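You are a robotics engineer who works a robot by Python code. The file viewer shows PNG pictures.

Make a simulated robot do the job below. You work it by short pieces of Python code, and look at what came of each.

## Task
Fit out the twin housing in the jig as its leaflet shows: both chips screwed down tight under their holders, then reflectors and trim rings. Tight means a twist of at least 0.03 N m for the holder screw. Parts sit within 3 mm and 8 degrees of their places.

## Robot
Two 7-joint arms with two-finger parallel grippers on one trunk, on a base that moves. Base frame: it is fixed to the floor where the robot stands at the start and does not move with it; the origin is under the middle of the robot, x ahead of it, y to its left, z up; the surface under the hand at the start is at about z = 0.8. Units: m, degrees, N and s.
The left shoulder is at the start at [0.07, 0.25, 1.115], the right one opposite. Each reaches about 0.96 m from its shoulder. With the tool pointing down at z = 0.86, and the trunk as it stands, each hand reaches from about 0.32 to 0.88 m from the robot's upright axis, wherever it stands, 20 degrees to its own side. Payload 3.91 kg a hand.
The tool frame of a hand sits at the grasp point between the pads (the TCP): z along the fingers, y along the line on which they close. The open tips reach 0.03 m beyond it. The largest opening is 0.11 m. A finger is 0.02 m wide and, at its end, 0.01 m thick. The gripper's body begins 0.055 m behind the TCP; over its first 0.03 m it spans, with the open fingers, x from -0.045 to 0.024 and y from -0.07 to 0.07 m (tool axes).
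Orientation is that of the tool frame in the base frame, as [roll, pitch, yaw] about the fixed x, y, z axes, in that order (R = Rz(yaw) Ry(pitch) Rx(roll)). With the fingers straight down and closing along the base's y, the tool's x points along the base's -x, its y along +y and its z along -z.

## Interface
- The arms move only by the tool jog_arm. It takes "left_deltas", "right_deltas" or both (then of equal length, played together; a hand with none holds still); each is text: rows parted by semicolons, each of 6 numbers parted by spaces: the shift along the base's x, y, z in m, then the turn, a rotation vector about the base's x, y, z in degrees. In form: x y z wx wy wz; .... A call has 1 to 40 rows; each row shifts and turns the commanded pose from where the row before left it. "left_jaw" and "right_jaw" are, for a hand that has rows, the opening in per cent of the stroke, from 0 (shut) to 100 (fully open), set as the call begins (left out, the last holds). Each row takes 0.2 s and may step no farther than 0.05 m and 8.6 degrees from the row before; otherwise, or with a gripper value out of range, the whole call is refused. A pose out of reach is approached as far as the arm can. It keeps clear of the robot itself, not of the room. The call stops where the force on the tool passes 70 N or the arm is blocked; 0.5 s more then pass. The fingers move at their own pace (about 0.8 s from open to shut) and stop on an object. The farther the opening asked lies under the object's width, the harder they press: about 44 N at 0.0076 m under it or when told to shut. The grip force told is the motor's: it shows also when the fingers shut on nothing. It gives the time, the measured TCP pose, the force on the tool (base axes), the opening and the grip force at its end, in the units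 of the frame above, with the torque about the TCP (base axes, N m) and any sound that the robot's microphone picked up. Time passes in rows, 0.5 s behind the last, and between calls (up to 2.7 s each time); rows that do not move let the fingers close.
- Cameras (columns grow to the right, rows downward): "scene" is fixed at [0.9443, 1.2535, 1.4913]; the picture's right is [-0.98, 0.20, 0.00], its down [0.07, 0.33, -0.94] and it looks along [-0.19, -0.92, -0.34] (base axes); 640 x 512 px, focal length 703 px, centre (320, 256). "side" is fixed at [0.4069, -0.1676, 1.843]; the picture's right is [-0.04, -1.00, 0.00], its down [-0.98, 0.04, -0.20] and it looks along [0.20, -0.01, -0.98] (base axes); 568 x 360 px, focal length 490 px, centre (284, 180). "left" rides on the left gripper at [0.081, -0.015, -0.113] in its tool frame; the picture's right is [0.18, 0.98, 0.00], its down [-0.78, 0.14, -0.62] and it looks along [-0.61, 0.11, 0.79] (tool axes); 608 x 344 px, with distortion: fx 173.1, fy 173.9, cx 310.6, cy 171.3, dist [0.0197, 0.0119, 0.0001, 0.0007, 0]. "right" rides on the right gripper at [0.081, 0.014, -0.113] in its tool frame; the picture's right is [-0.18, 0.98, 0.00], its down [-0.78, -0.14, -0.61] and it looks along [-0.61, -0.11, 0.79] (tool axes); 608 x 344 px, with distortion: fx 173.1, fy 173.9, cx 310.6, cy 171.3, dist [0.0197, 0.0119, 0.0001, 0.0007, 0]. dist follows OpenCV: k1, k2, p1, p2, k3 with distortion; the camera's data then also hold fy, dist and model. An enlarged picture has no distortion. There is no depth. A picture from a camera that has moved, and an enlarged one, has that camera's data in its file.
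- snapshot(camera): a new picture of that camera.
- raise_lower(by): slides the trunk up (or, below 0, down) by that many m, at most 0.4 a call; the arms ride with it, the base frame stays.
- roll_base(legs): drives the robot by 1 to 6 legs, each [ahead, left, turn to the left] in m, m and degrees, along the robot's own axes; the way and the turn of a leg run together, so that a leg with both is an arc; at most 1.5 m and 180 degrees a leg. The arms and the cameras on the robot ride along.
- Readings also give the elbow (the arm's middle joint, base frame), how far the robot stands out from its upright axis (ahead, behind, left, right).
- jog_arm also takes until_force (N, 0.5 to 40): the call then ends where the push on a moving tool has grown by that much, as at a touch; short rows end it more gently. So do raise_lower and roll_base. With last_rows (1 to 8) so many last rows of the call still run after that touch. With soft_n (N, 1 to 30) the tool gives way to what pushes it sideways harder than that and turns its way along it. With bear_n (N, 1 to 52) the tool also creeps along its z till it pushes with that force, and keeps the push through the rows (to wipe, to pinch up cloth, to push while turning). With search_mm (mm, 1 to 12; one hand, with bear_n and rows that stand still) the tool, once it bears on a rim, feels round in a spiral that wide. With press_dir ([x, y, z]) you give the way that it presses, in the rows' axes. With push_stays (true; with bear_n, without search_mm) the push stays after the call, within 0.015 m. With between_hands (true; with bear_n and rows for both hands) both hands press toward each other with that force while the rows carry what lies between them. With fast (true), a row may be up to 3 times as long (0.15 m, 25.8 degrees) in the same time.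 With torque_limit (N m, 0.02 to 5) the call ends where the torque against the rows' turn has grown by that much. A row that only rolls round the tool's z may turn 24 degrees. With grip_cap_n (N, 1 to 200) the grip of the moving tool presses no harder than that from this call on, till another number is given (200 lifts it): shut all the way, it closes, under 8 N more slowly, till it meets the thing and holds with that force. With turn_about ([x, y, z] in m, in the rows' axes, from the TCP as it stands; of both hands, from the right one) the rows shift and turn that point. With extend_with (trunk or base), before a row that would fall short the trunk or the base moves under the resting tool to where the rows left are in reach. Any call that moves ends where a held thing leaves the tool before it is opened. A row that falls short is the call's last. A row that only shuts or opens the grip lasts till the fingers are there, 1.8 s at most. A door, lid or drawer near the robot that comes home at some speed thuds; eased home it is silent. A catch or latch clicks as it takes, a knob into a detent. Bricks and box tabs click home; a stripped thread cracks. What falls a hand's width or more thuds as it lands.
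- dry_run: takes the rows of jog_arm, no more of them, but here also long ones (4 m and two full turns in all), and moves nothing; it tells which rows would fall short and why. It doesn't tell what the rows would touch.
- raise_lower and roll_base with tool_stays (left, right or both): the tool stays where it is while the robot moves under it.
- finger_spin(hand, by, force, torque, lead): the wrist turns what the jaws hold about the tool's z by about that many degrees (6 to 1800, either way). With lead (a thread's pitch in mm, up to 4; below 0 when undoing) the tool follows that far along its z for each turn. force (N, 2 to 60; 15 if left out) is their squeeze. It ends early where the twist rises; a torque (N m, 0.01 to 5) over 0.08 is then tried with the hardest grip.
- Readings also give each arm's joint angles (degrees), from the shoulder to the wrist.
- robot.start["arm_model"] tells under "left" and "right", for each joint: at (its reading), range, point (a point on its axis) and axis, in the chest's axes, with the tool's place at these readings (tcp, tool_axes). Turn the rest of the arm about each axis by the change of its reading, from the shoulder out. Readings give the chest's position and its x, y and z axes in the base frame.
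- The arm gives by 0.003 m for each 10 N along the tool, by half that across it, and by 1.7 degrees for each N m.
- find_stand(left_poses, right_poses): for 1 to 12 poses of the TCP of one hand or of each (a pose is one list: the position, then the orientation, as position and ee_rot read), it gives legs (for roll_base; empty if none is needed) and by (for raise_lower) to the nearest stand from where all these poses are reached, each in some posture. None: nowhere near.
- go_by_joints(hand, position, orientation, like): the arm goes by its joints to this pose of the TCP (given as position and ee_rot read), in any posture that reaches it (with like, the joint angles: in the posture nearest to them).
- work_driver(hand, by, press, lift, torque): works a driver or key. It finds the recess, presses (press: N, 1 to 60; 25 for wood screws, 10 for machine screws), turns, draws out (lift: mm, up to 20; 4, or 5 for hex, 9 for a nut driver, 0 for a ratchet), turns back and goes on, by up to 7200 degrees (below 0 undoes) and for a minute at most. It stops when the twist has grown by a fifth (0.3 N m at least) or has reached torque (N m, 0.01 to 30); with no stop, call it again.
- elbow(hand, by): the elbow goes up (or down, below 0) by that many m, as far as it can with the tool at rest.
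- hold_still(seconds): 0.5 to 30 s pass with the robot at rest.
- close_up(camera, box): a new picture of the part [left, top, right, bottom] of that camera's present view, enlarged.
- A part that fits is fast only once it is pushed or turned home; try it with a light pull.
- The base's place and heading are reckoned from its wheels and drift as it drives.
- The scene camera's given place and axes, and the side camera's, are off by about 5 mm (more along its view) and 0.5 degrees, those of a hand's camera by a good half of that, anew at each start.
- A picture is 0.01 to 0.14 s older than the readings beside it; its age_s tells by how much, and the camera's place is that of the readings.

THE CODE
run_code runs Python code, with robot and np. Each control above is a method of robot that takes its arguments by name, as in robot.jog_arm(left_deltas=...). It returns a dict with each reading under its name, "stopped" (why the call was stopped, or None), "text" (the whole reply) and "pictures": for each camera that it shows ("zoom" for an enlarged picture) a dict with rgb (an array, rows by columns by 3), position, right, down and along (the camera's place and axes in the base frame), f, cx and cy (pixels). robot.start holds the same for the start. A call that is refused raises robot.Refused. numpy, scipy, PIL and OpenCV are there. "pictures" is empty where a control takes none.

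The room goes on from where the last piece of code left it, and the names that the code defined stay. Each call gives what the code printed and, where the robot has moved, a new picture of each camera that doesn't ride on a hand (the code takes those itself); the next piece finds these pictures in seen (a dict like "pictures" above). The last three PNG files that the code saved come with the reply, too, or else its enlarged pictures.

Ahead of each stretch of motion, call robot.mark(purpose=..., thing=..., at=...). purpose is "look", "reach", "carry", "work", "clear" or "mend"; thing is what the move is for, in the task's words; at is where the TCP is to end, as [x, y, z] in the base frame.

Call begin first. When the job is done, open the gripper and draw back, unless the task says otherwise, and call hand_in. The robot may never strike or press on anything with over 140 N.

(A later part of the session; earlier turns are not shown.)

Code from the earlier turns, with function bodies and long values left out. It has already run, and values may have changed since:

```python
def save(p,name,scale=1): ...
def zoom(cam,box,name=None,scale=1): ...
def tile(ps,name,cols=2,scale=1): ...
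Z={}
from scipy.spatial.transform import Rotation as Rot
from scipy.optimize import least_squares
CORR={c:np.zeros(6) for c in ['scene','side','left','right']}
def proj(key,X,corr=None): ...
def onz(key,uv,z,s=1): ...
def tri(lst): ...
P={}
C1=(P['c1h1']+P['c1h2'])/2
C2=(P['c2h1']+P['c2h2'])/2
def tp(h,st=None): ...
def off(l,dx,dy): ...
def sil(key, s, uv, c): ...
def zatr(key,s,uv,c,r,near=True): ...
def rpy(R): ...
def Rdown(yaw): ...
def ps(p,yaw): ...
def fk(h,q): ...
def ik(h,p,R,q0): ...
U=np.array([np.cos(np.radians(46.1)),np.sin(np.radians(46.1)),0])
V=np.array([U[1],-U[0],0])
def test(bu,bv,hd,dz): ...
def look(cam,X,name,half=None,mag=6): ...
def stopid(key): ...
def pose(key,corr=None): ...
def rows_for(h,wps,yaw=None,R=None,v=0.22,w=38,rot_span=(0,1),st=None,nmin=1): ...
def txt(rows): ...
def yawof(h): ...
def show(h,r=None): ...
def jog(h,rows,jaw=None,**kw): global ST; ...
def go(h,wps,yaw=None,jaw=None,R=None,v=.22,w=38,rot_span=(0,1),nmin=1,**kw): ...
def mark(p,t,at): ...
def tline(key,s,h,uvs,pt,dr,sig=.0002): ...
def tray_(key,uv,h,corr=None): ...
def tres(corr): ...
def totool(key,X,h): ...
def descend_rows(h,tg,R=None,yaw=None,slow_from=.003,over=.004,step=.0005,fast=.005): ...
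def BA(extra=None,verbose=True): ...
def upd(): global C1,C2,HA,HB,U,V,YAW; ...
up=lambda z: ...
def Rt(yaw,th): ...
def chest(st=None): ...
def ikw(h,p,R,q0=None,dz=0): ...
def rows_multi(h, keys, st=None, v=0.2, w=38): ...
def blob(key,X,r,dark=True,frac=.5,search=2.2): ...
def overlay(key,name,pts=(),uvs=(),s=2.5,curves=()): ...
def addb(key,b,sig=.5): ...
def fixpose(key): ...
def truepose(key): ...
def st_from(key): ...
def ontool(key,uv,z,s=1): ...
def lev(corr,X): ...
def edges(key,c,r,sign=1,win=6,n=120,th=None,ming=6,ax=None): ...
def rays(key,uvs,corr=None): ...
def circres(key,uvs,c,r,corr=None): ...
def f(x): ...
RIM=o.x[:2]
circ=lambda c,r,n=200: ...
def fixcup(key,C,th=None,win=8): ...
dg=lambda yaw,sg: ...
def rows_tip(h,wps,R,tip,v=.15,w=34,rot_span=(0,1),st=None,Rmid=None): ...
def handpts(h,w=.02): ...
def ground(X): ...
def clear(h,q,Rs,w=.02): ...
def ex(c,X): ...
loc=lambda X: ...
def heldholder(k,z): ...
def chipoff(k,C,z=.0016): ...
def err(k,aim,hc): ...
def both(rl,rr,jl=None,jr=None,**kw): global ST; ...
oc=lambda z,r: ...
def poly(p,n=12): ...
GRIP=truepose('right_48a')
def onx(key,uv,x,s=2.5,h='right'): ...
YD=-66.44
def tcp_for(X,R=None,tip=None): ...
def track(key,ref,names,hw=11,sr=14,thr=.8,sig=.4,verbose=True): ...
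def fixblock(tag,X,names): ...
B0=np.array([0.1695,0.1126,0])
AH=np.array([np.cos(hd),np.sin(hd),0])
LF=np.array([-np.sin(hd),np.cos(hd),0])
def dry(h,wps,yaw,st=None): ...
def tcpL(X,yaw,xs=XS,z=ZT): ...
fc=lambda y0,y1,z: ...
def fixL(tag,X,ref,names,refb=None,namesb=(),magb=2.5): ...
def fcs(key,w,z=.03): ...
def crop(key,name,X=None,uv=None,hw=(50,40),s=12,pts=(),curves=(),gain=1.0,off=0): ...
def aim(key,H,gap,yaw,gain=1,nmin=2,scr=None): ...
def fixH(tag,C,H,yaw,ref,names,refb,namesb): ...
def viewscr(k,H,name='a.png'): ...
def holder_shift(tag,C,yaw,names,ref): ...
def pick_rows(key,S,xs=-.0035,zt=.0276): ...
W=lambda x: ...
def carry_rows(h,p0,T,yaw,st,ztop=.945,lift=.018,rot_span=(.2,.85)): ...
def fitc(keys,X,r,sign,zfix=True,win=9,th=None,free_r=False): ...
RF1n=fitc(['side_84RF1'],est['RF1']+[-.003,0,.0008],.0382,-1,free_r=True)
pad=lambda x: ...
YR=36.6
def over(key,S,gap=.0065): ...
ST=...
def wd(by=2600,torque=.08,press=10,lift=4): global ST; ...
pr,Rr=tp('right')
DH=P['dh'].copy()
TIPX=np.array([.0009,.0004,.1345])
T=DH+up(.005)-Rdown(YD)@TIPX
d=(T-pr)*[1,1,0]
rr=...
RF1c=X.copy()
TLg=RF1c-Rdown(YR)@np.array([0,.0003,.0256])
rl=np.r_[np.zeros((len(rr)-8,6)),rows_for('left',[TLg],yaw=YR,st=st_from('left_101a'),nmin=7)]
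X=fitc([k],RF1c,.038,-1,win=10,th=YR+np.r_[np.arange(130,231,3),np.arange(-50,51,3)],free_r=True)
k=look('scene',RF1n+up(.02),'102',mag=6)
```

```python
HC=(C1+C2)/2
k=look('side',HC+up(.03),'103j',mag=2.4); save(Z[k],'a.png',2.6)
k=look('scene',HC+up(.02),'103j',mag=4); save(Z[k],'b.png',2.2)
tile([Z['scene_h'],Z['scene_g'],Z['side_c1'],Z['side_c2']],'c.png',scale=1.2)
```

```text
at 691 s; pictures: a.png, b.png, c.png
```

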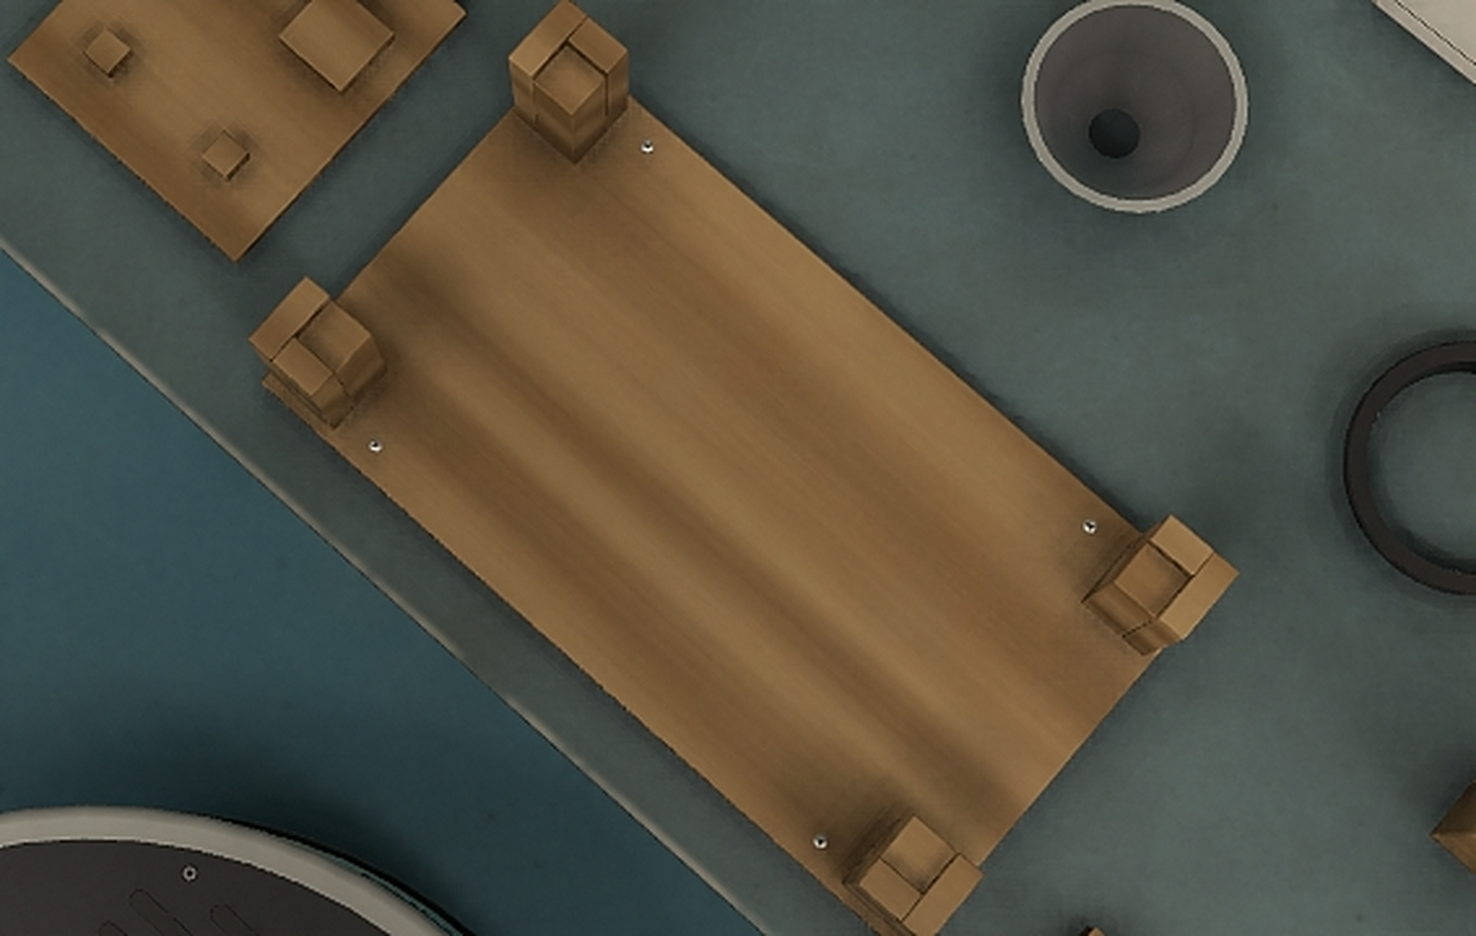

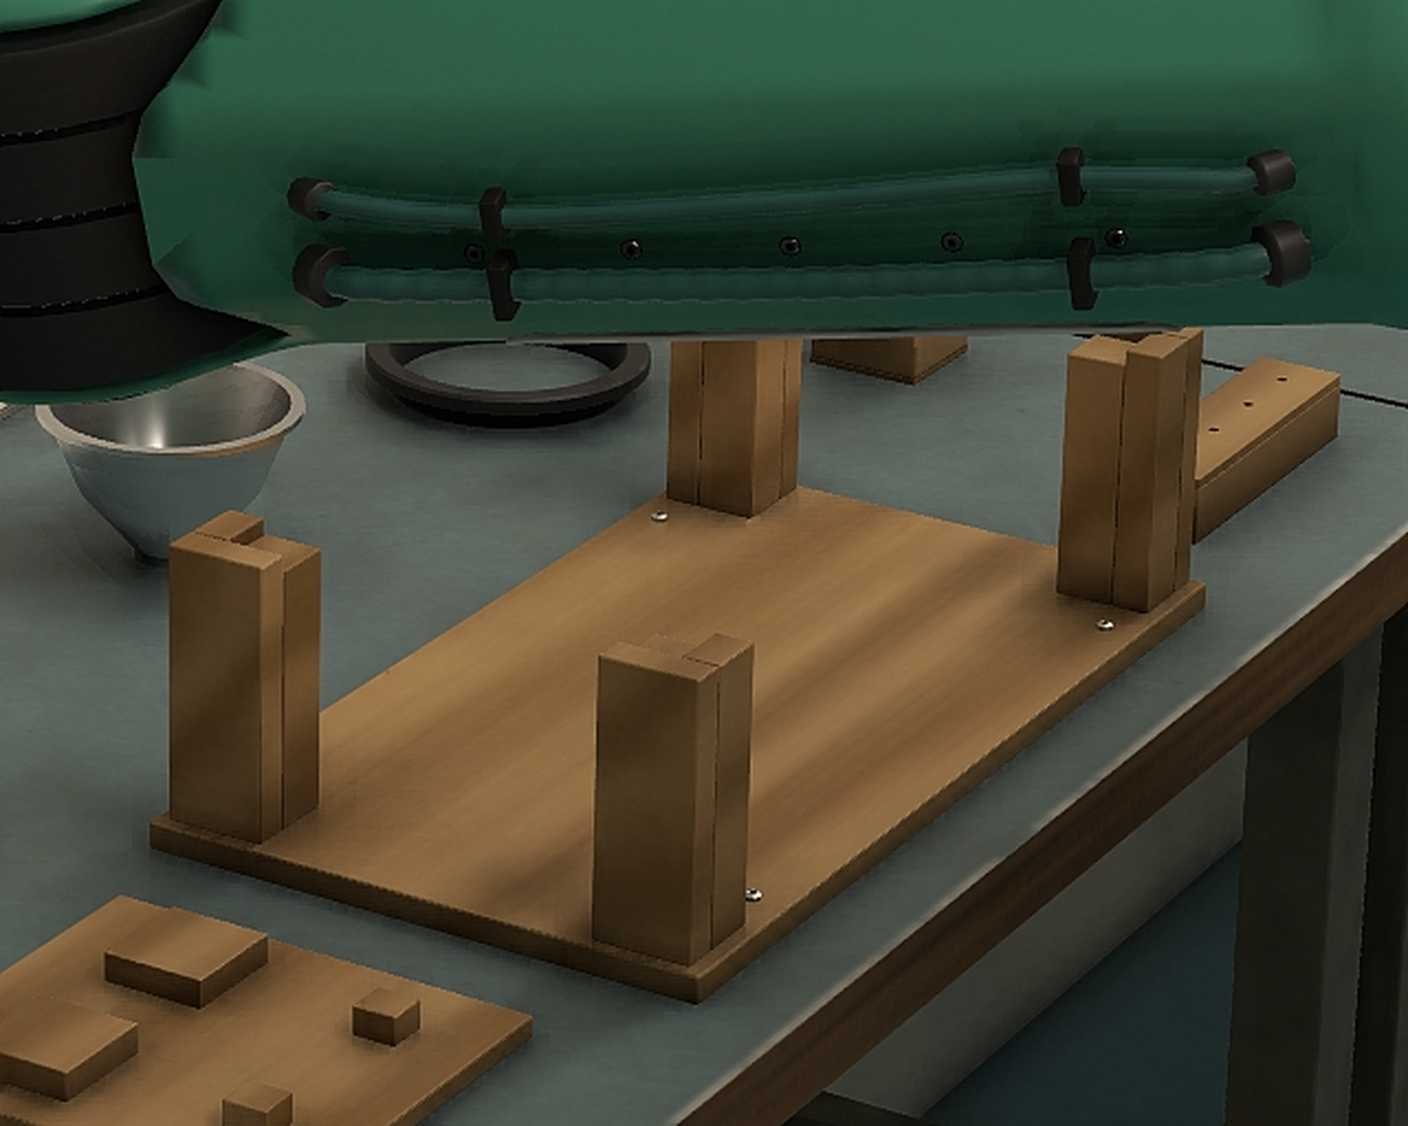

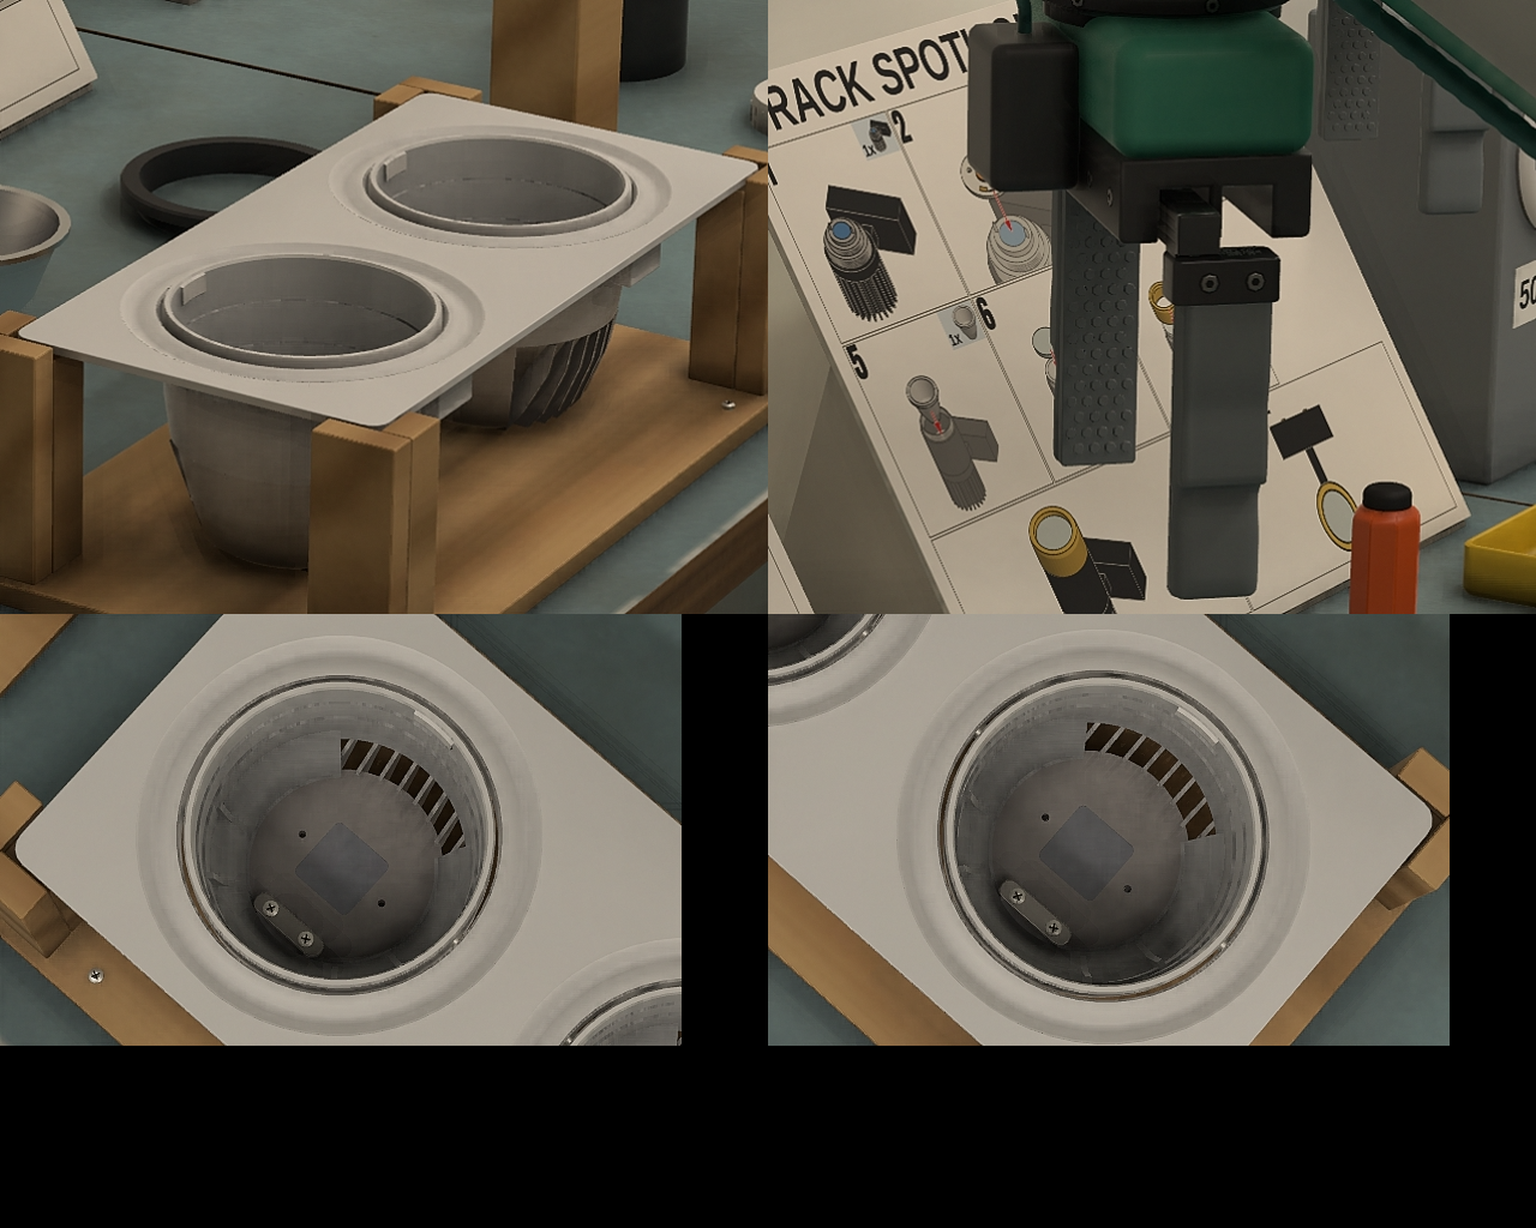

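```python
# plate outline from older pictures
zp=.8862
def uv_(X): d=np.array(X)-HC; return np.array([d@U,d@V,X[2]])
for nm,ptsl in dict(a=[('scene_h',(18,331)),('side_c1',None)]).items(): pass
print('tri corner +U-V',uv_(tri([('scene_h',np.array([372,425])/1.2),('side_c1',np.array([15,852-614])/1.2)]))*1000)
print('tri corner -U+V',uv_(tri([('scene_h',np.array([412,93])/1.2),('side_c2',np.array([1433-768,820-614])/1.2)]))*1000)
for key,l in [('side_c1',[(222,1044-614),(100,930-614),(60,793-614),(220,618-614),(436,616-614),(680,825-614)]),('side_c2',[(1195-768,616-614),(1380-768,768-614),(1400-768,868-614),(1252-768,1043-614),(985-768,1043-614),(770-768,865-614)])]:
    for uv in l: print(key,(uv_(onz(key,uv,.8845,1.2))*1000).round(1))
# jig pocket corners (fence tops)
for uv in [(569,40),(297,333),(1193,574),(925,897)]: print('pocket',(uv_(onz('side_103j',uv,.8828,2.6))*1000).round(1))
# housing on the base: first guess
for z in (.30,.35,.40,.45):
    print(z,'cup1',((onz('side_103a',(692,865),z,2.4)-B0)@np.array([AH,LF]).T).round(3),'cup2',((onz('scene_103a',(750,935),z,2)-B0)@np.array([AH,LF]).T).round(3))
```

```text
tri corner +U-V [128.8977 -62.0118 883.084 ]
tri corner -U+V [-128.045    65.1823  882.2461]
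side_c1 [ 49.7 -64.8 884.5]
side_c1 [ 95.9 -63.6 884.5]
side_c1 [130.  -42.6 884.5]
side_c1 [130.2  23.8 884.5]
side_c1 [ 85.3  64.3 884.5]
side_c1 [ -4.6  64.2 884.5]
side_c2 [-44.4  62.3 884.5]
side_c2 [-109.2   63.6  884.5]
side_c2 [-130.6   46.2  884.5]
side_c2 [-130.6  -16.2  884.5]
side_c2 [-76.9 -63.6 884.5]
side_c2 [ -2.1 -66.1 884.5]
pocket [130.9  65.8 882.8]
pocket [131.6 -63.8 882.8]
pocket [-131.    65.7  882.8]
pocket [-132.2  -65.4  882.8]
0.3 cup1 [ 0.04  -0.017] cup2 [ 0.051 -0.211]
0.35 cup1 [ 0.051 -0.018] cup2 [ 0.039 -0.145]
0.4 cup1 [ 0.061 -0.019] cup2 [ 0.027 -0.08 ]
0.45 cup1 [ 0.072 -0.02 ] cup2 [ 0.015 -0.014]
at 691 s; pictures: none, as the robot has not moved
```

```python
# housing frame: origin mid-plate top; x along the length (+ = cup 1), y toward the clamps' side (-V), z up
LA,LB=.1302,.0642; ZP=.8835; CD=np.linalg.norm(C1-C2)/2; ZR=C1[2]+RIM[0]-ZP; ZF=C1[2]-ZP
print(CD,ZR,ZF)
def hpose(x): return x[:3],Rot.from_euler('xyz',x[3:]).as_matrix()
def seg(a,b,n=200): return np.linspace(a,b,n)
HCURV=dict(r1=circ(np.array([CD,0,ZR]),RIM[1],300),r2=circ(np.array([-CD,0,ZR]),RIM[1],300),
 ePU=seg([LA,-LB,0],[LA,LB,0]),eMU=seg([-LA,-LB,0],[-LA,LB,0]),ePV=seg([-LA,-LB,0],[LA,-LB,0]),eMV=seg([-LA,LB,0],[LA,LB,0]))
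def cdist(q,u):
    A=q[:-1];D_=q[1:]-A; t=np.clip(((u-A)*D_).sum(1)/(D_*D_).sum(1),0,1); e=u-A-t[:,None]*D_; i=np.argmin((e*e).sum(1))
    return np.sign(e[i,0]*D_[i,1]-e[i,1]*D_[i,0])*np.linalg.norm(e[i])
def hfit(obs,pts,x0,pri=(1,1,1,.02,.02,1)):
    def f(x):
        t,R=hpose(x); r=[]
        for key,s,name,l in obs:
            q=proj(key,t+HCURV[name]@R.T); r+=[cdist(q,np.array(uv)/s) for uv in l]
        for key,s,Xh,uv in pts: r+=list(proj(key,t+R@np.array(Xh))-np.array(uv)/s)
        return np.r_[r,(x-np.r_[x0[:3],0,0,x0[5]])/np.array(pri)]
    o=least_squares(f,x0,x_scale=[.001]*3+[.01]*3); print('rms',np.sqrt((o.fun**2).mean()).round(2),o.x[:3].round(4),np.degrees(o.x[3:]).round(2)); return o.x
def hover_(key,x,name,s=2):
    t,R=hpose(x); return overlay(key,name,curves=[t+c[::4]@R.T for c in HCURV.values()],s=s)
ob=[('side_103a',2.4,'ePU',[(680,592),(550,727),(420,860)]),('side_103a',2.4,'ePV',[(716,590),(840,723),(965,860)]),
    ('side_103a',2.4,'r1',[(693,742),(610,775),(571,850),(780,775),(817,850)]),
    ('scene_103a',2,'ePV',[(558,698),(445,862),(336,1020)]),('scene_103a',2,'eMU',[(595,691),(850,789),(1105,888)]),
    ('scene_103a',2,'r2',[(700,818),(590,852),(557,905),(620,1008),(850,857),(943,960)])]
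xh=hfit(ob,[('side_103a',2.4,(CD,0,ZF+.002),(717,845))],np.r_[B0+AH*.045+LF*(-.08)+up(.355),0,0,np.radians(46.6)])
print('robot frame',((xh[:3]-B0)@np.array([AH,LF]).T).round(4))
hover_('side_103a',xh,'a.png',2.4); hover_('scene_103a',xh,'b.png',2)
```

```text
0.06452793134052004 0.00226200203283744 -0.05668224359460572
rms 0.91 [0.1429 0.0212 0.3434] [ 0.01  0.47 43.  ]
robot frame [ 0.0435 -0.0847]
at 691 s; pictures: a.png, b.png
```

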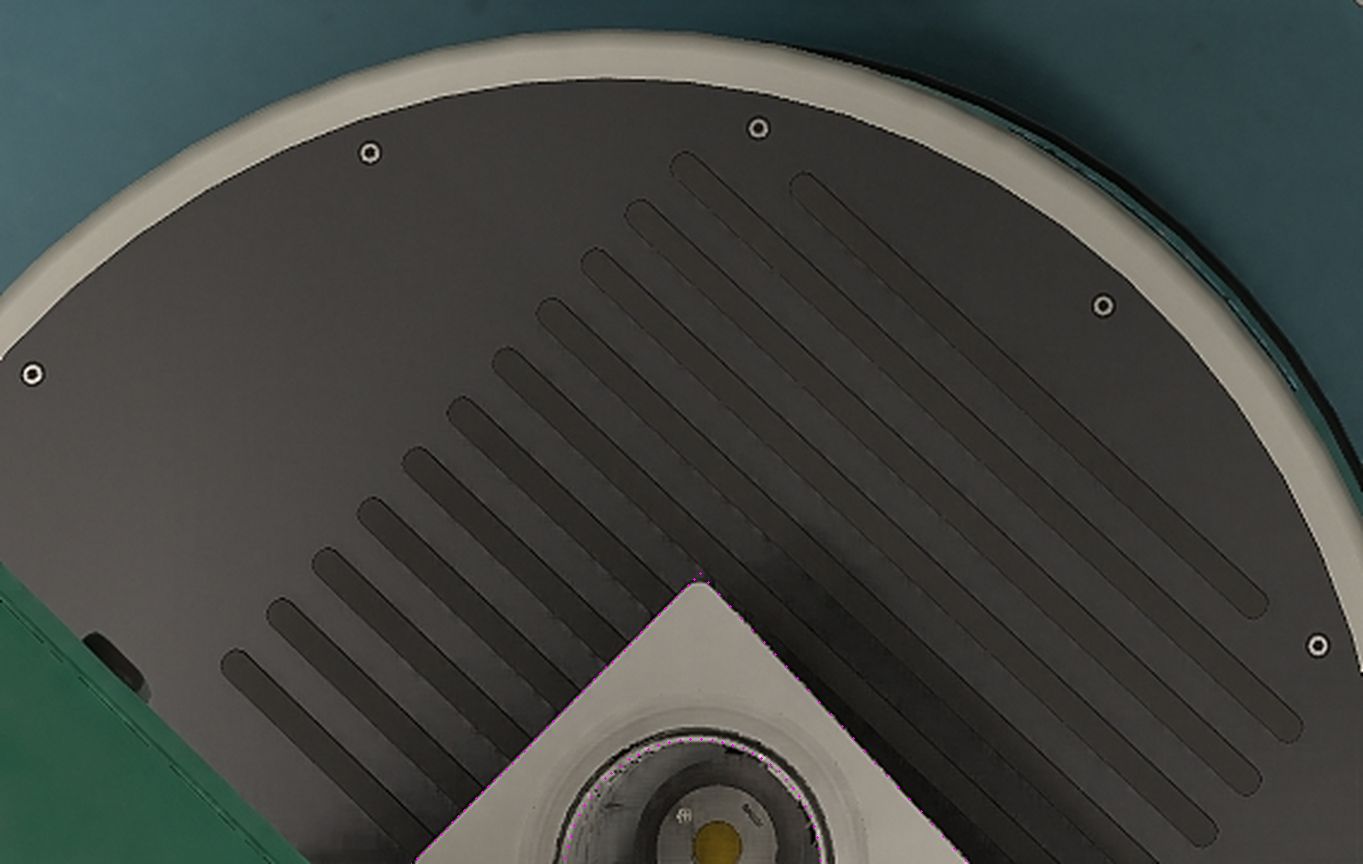

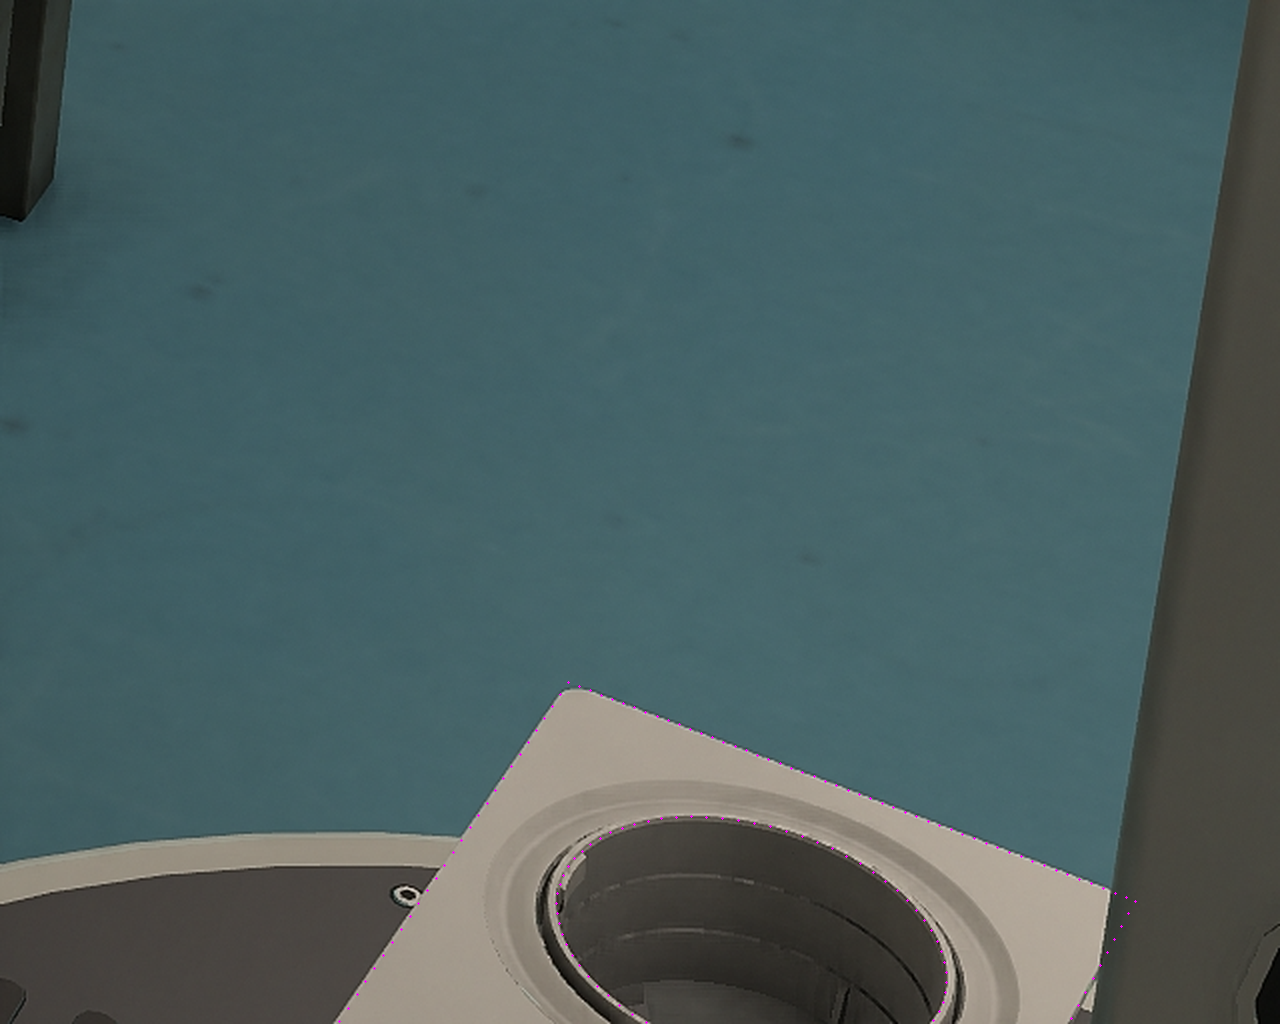

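```python
HB_=xh[:3].copy(); GH=HB_+up(.008)
def long_rows(h,wps,st=None):
    p,R=tp(h,st); out=[]
    for X,Rn in wps:
        out.append(np.r_[np.array(X)-p,Rot.from_matrix(Rn@R.T).as_rotvec(degrees=True)]); p,R=np.array(X),Rn
    return np.array(out)
def RB(a,l,z): return B0+AH*a+LF*l+up(z)
for h,sg in (('right',-1),('left',1)):
  for yaw in (-47,133):
    ym=-47 if yaw==-47 else (-137 if h=='right' else 43)
    wps=[(RB(.27,sg*.42,1.0),Rdown(ym)),(RB(.22,sg*.36,.7),Rdown(ym)),(RB(.15,sg*.2,.48),Rdown(yaw)),(GH+up(.07),Rdown(yaw)),(GH,Rdown(yaw))]
    try:
        d=robot.dry_run(**{h+'_deltas':txt(long_rows(h,wps))}); print(h,yaw,d['text'][:700],'\n')
    except Exception as e: print(h,yaw,e)
for h in ('right','left'):
  for yaw in (-47,133):
    try: d=robot.find_stand(**{h+'_poses':[list(GH)+list(rpy(Rdown(yaw)))]}); print(h,yaw,d['text'][:300])
    except Exception as e: print(e)
print(robot.start['arm_model']['left']['range'])
```

```text
right -47 right hand would fall short: row 1, 2, 3, 4, 5 (row 1: joint 4 at its end (1 is at the shoulder); short by 0.018 m and 1.0 degrees; no clear posture reaches the last pose from here; it does with the base 0.071 m ahead and 0.071 to the left; it does with the tool turned by [1.0, 15.0, 0.0] degrees about the base axes; with extend_with the robot looks for a place from which the rows are in reach) 

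right 133 right hand would fall short: row 1, 2, 3, 4, 5 (row 1: joint 4 at its end (1 is at the shoulder); short by 0.02 m and 4.0 degrees; another posture of the arm reaches the last pose; with extend_with the robot looks for a place from which the rows are in reach) 

left -47 left hand would fall short: row 1, 2, 3, 4, 5 (row 1: joint 4 at its end (1 is at the shoulder); short by 0.022 m and 3.0 degrees; no clear posture reaches the last pose from here; it does with the base -0.1 m ahead and 0.0 to the left; it does with the tool turned by [1.0, 15.0, 0.0] degrees about the base axes; with extend_with the robot looks for a place from which the rows are in reach) 

left 133 left hand would fall short: row 1, 2, 3, 4, 5 (row 1: joint 4 at its end (1 is at the shoulder); short by 0.022 m and 0.0 degrees; another posture of the arm reaches the last pose; with extend_with the robot looks for a place from which the rows are in reach) 

right -47 legs: [[-0.075, 0.3, 0.0]]
by: 0.0
right 133 legs: []
by: 0.0
left -47 legs: [[-0.3, -0.075, 0.0]]
by: -0.1
left 133 legs: []
by: -0.1
[[-66.0, 170.0], [-23.0, 147.0], [-147.0, 147.0], [2.0, 144.0], [-164.0, 164.0], [-115.0, 115.0], [-172.0, 172.0]]
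at 691 s; pictures: scene, side
```

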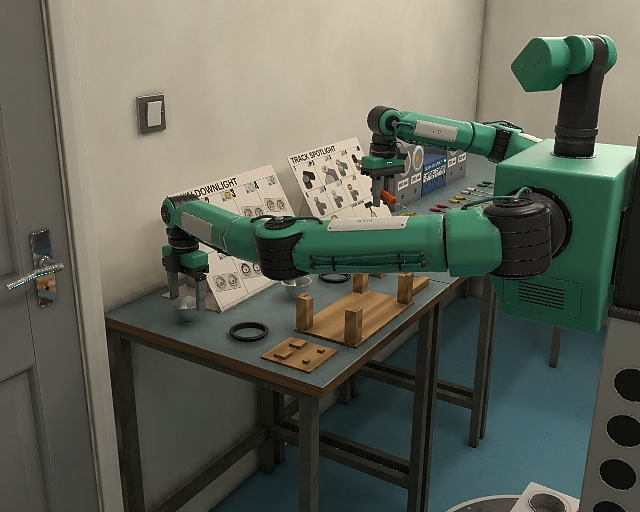

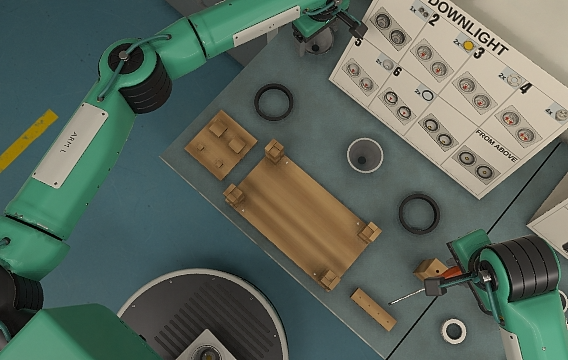

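```python
Z['scene_104']=robot.snapshot(camera='scene')['pictures']['scene']; Z['side_104']=robot.snapshot(camera='side')['pictures']['side']
def box(a0,a1,l0,l1,z0,z1):
    c=[[RB(a,l,z) for a,l in((a0,l0),(a1,l0),(a1,l1),(a0,l1),(a0,l0))] for z in (z0,z1)]
    return [poly(np.array(c[0]),20),poly(np.array(c[1]),20)]+[seg(c[0][i],c[1][i],20) for i in range(4)]
cz=ST['chest position'][2]
cv=box(-.085,.15,-.14,.14,cz-.2,cz+.1)+box(-.2,-.09,-.06,.06,.28,.9)+[seg(RB(.38,-.9,.799),RB(.38,.5,.799),100),circ(B0+up(.27),.29)]
overlay('scene_104','a.png',curves=cv,s=2); overlay('side_104','b.png',curves=cv,s=2.5)
```

```text
at 691 s; pictures: a.png, b.png
```

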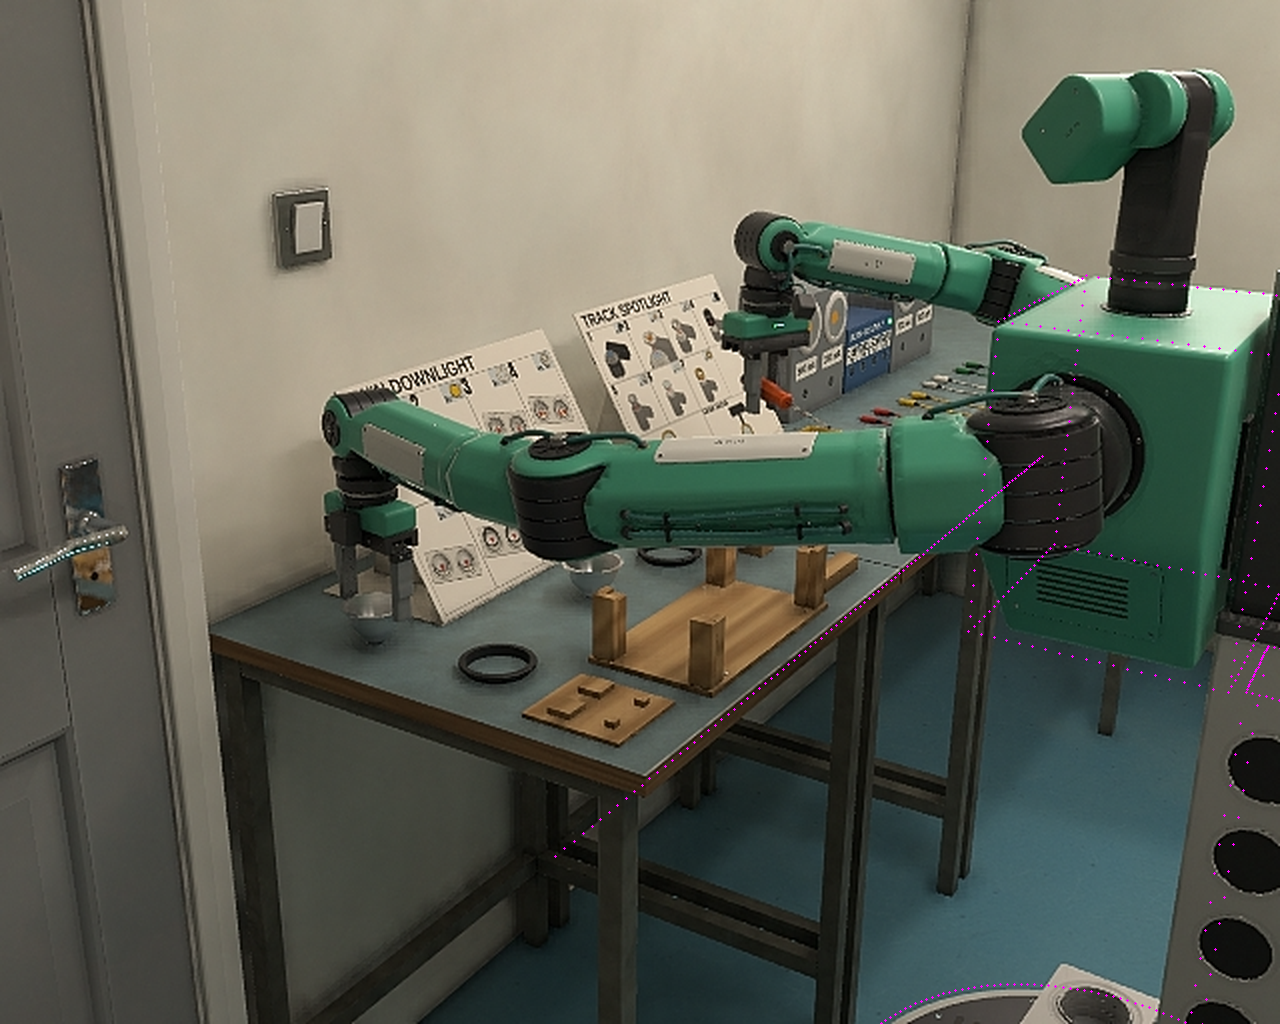

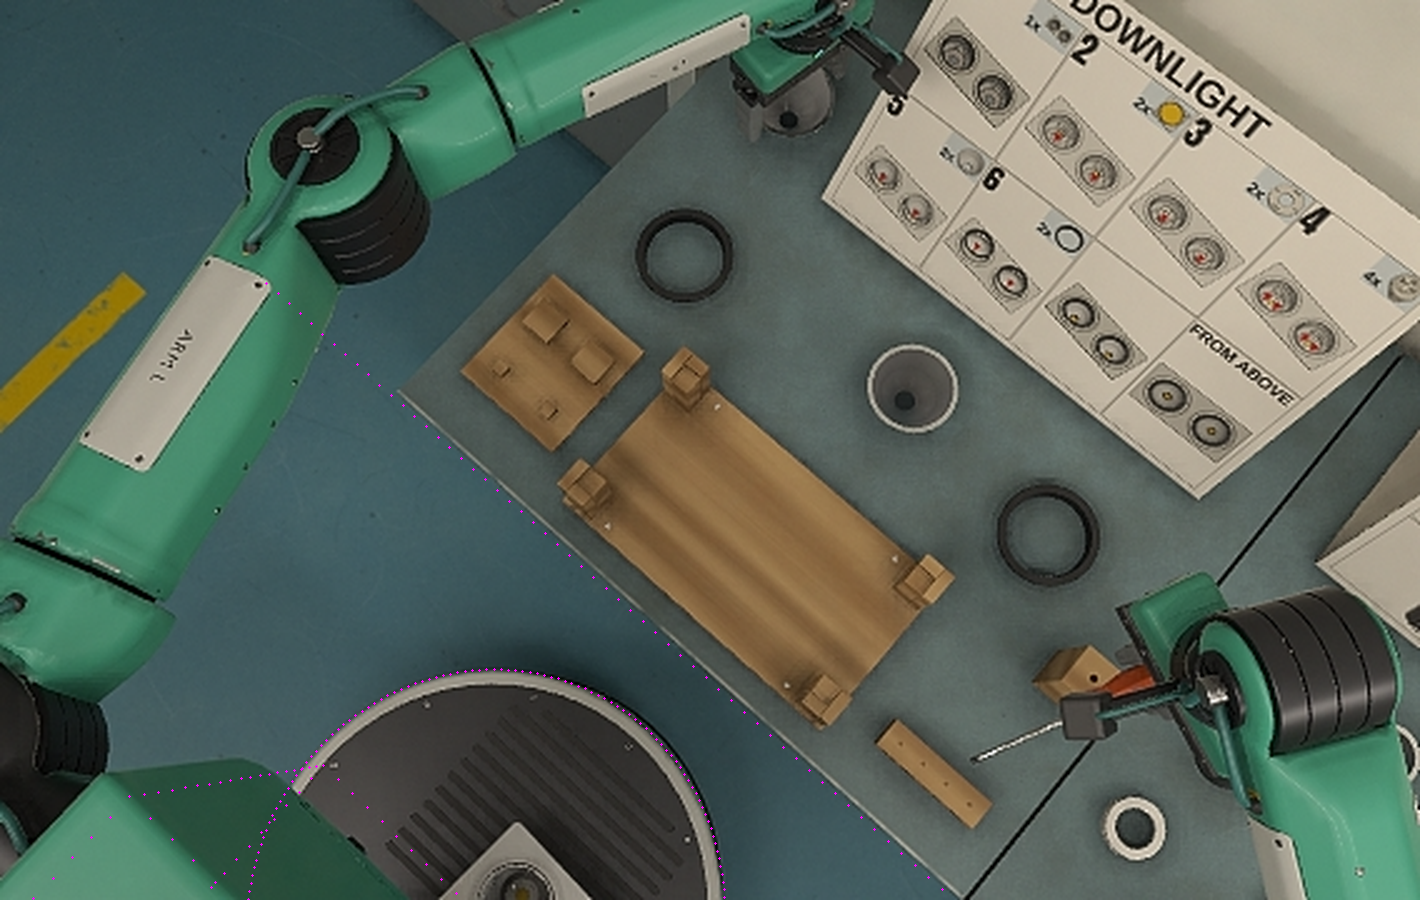

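```python
p,R=truepose('right_102a'); W=lambda x:p+R@np.array(x)
k=look('side',W([.06,0,.04]),'105',mag=6); save(Z[k],'a.png',2.4)
k=look('scene',W([.04,0,.02]),'105',mag=6); save(Z[k],'b.png',2)
Z['right_105']=zoom('right',[170,0,450,200]); save(Z['right_105'],'c.png',2.4); print(Z['right_105']['rgb'].shape)
```

```text
(346, 608, 3)
at 691 s; pictures: a.png, b.png, c.png
```

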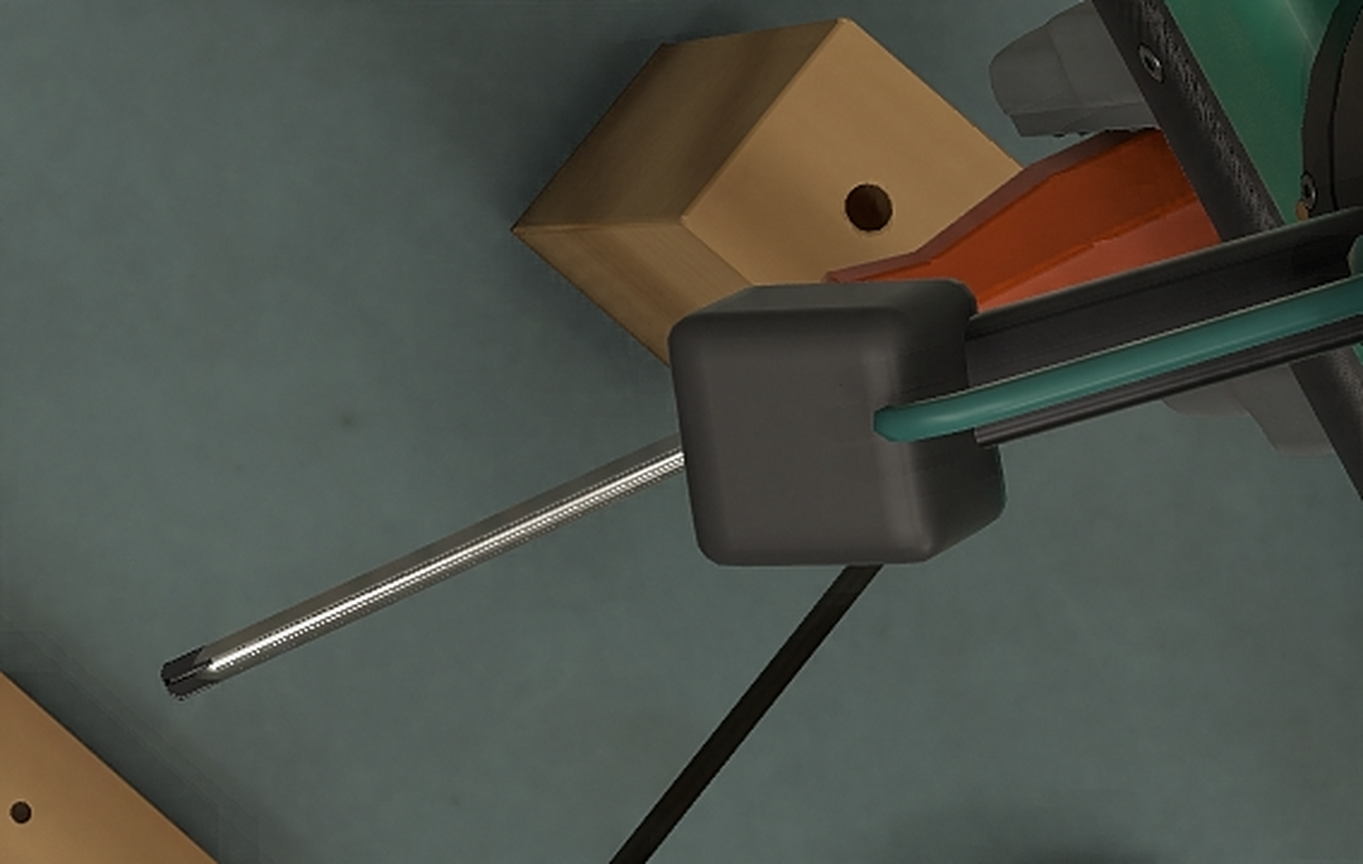

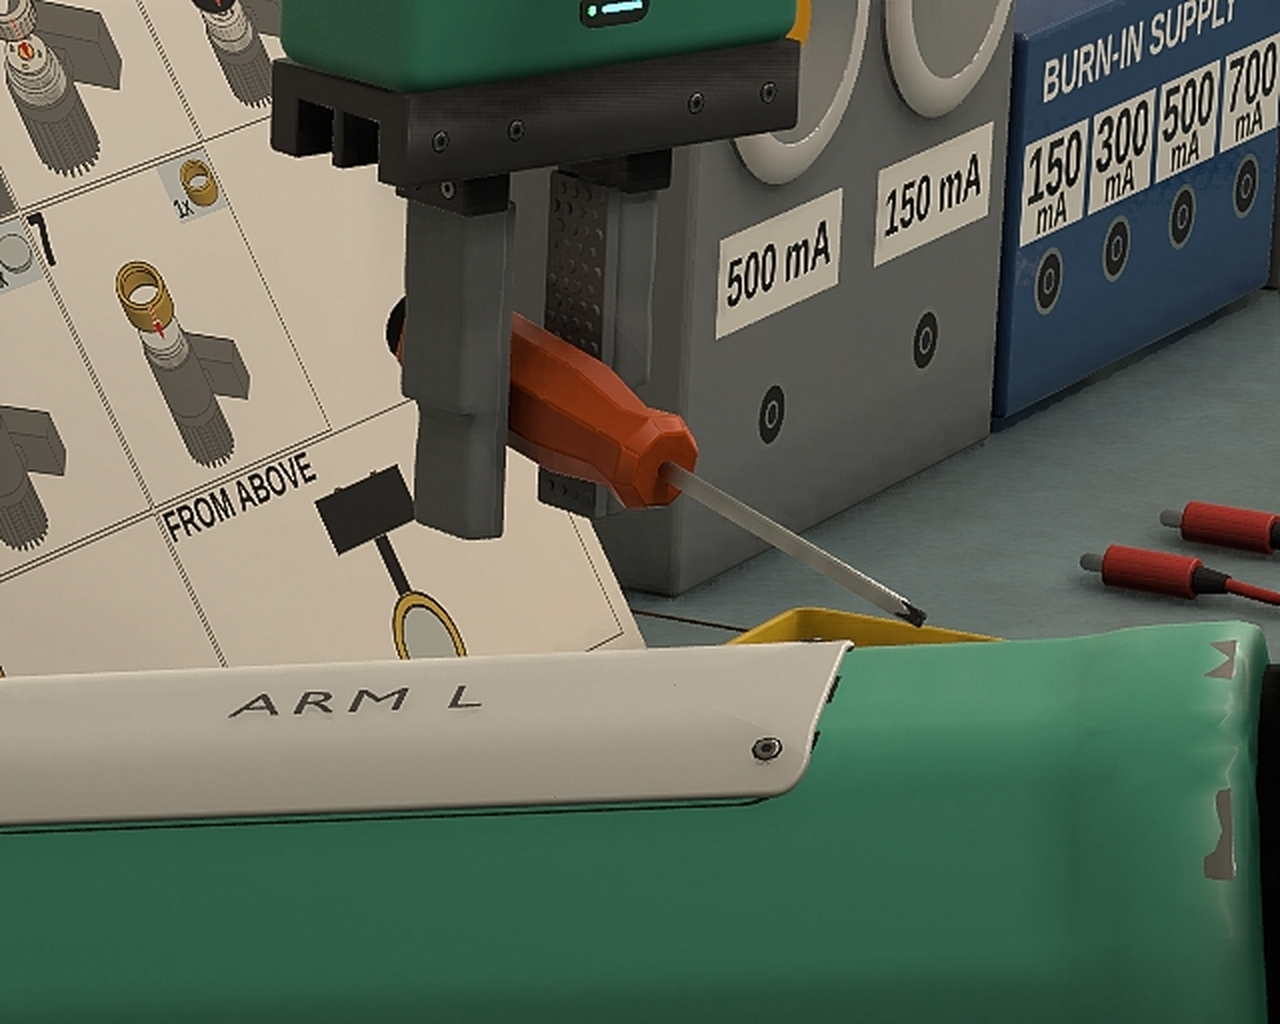

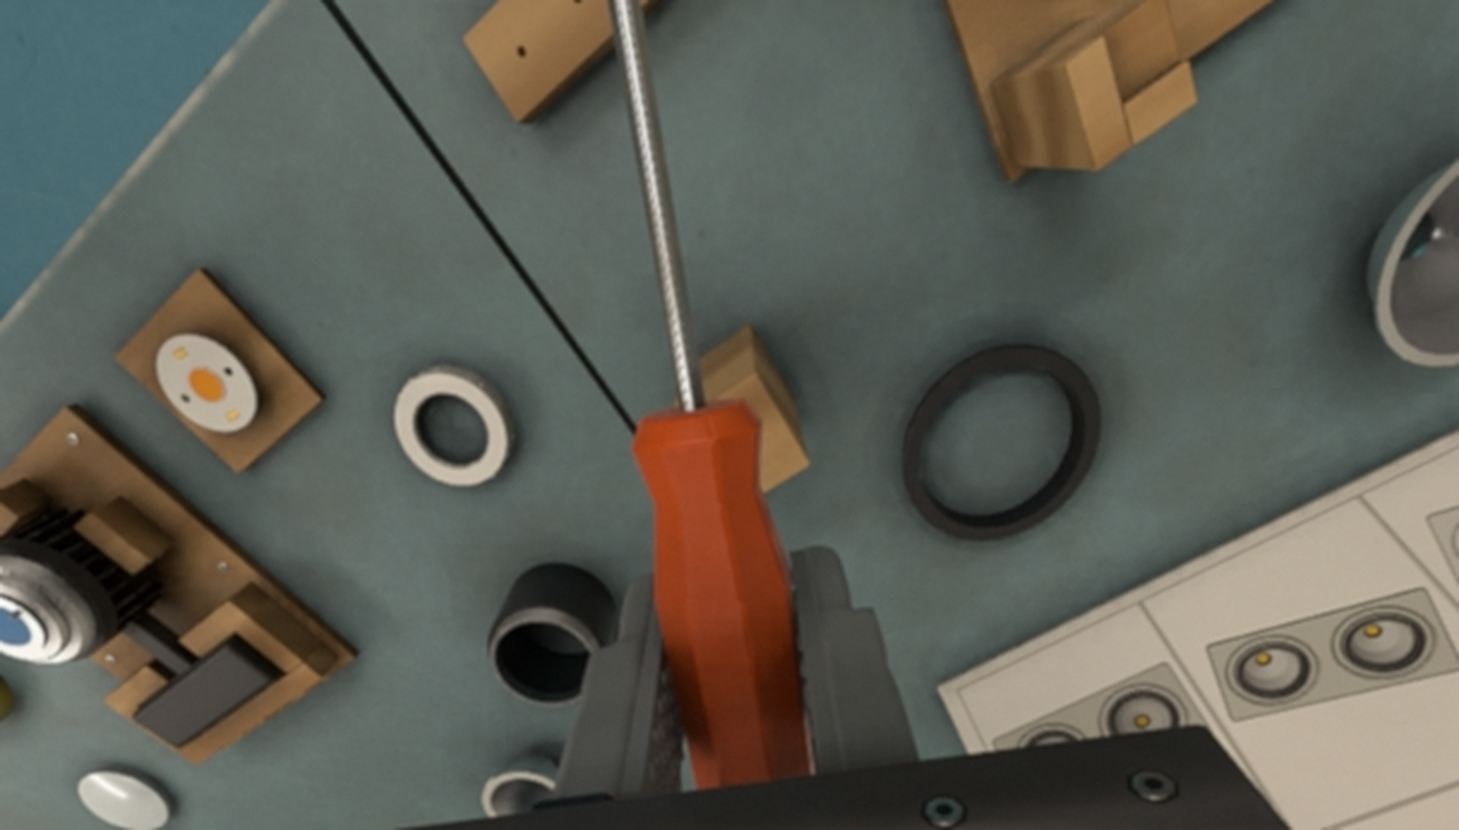

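```python
tipW=tri([('side_105',np.array([172,682])/2.4),('scene_105',np.array([919,617])/2)])
basW=tri([('right_102a',np.array([607,300])/2.5),('scene_105',np.array([671,471])/2)])
for n,X in (('tip',tipW),('base',basW)): print(n,X.round(4),(R.T@(X-p)*1000).round(1))
ax=(tipW-basW); print(np.linalg.norm(ax)); ax/=np.linalg.norm(ax); axT=R.T@ax; print(axT,np.degrees(np.arctan2(axT[0],axT[2])))
tipT=R.T@(tipW-p); basT=R.T@(basW-p)
print('handle end',(basT-axT*.0895)*1000)
for key in ('side_105','scene_105','right_105'): print(key,proj(key,np.array([tipW,basW,basW+ax*.03]))*(2 if key[:2]=='sc' else 2.4))
```

```text
tip [ 0.3655 -0.3402  1.0052] [131.5   2.8  21.2]
base [ 0.3966 -0.4171  1.0175] [48.6  0.6  8.5]
0.08388604345186607
[0.9882 0.0271 0.151 ] 81.30988786602569
handle end [-39.8578  -1.8684  -5.0258]
side_105 [[171.8525 682.5328]
 [843.6265 383.1076]
 [602.3818 490.6359]]
scene_105 [[918.6961 616.9787]
 [667.7569 470.5331]
 [755.5217 521.7518]]
right_105 [[ 555.0986 -402.8588]
 [ 689.5613  404.7847]
 [ 652.9019  184.5917]]
at 691 s; pictures: none, as the robot has not moved
```

```python
def align(R,a,b):
    u=R@a; c=np.cross(u,b); return Rot.from_rotvec(c/np.linalg.norm(c)*np.arctan2(np.linalg.norm(c),u@b)).as_matrix()@R
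RD=align(R,axT,np.array([0,0,-1.])); T=DH+up(.010)-RD@tipT; print(T,rpy(RD))
rows=rows_for('right',[T],R=RD,st=st_from('right_102a'),w=38)
print(len(rows),robot.dry_run(right_deltas=txt(rows))['text'][:500])
rows2=np.r_[rows,np.tile([0,0,-.03,0,0,0],(3,1))]; print(robot.dry_run(right_deltas=txt(rows2))['text'][:500])
q=np.array(ST['right_joint angles']); c,Rc=chest(); pp=p.copy(); RR=R.copy()
for i,row in enumerate(rows2):
    pp=pp+row[:3]; RR=Rot.from_rotvec(row[3:],degrees=True).as_matrix()@RR
    o=ikw('right',pp,RR,q); q=o[0] if isinstance(o,tuple) else o
    if i%3==0 or i==len(rows2)-1:
        pts=[c+Rc@x for x in fk('right',q)[2]]; print(i,np.round(q),'elbow',np.r_[(pts[3]-B0)@AH,(pts[3]-B0)@LF,pts[3][2]].round(3),'wrist z',pts[5][2].round(3))
hp=handpts('right',.025); Xs=T-up(.092)+hp@RD.T; i=np.argsort(Xs[:,2])[:4]; print(Xs[i].round(3),(Xs[i]@U).round(3))
```

```text
[ 0.4176 -0.4601  1.0294] [-169.8457   81.1738  122.4512]
14 every row is in reach
every row is in reach
0 [  91.   49.  -78.  105.  -89.  101. -101.] elbow [ 0.348 -0.535  1.14 ] wrist z 1.216
3 [  92.   50.  -80.  114. -103.   98.  -96.] elbow [ 0.34  -0.542  1.144] wrist z 1.206
6 [  92.   51.  -85.  124. -126.   98.  -88.] elbow [ 0.338 -0.544  1.143] wrist z 1.172
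9 [  91.   50.  -93.  131. -153.  102.  -82.] elbow [ 0.344 -0.539  1.134] wrist z 1.117
12 [ 111.   41. -126.  132. -162.  103.  -60.] elbow [ 0.365 -0.497  1.235] wrist z 1.068
15 [ 115.   28. -144.  129. -162.  103.  -40.] elbow [ 0.403 -0.424  1.266] wrist z 0.998
16 [ 111.   26. -145.  127. -162.  104.  -38.] elbow [ 0.417 -0.412  1.245] wrist z 0.971
[[ 0.406 -0.341  0.849]
 [ 0.365 -0.358  0.85 ]
 [ 0.389 -0.3    0.856]
 [ 0.348 -0.317  0.857]] [ 0.031 -0.009  0.05   0.01 ]
at 691 s; pictures: scene, side
```

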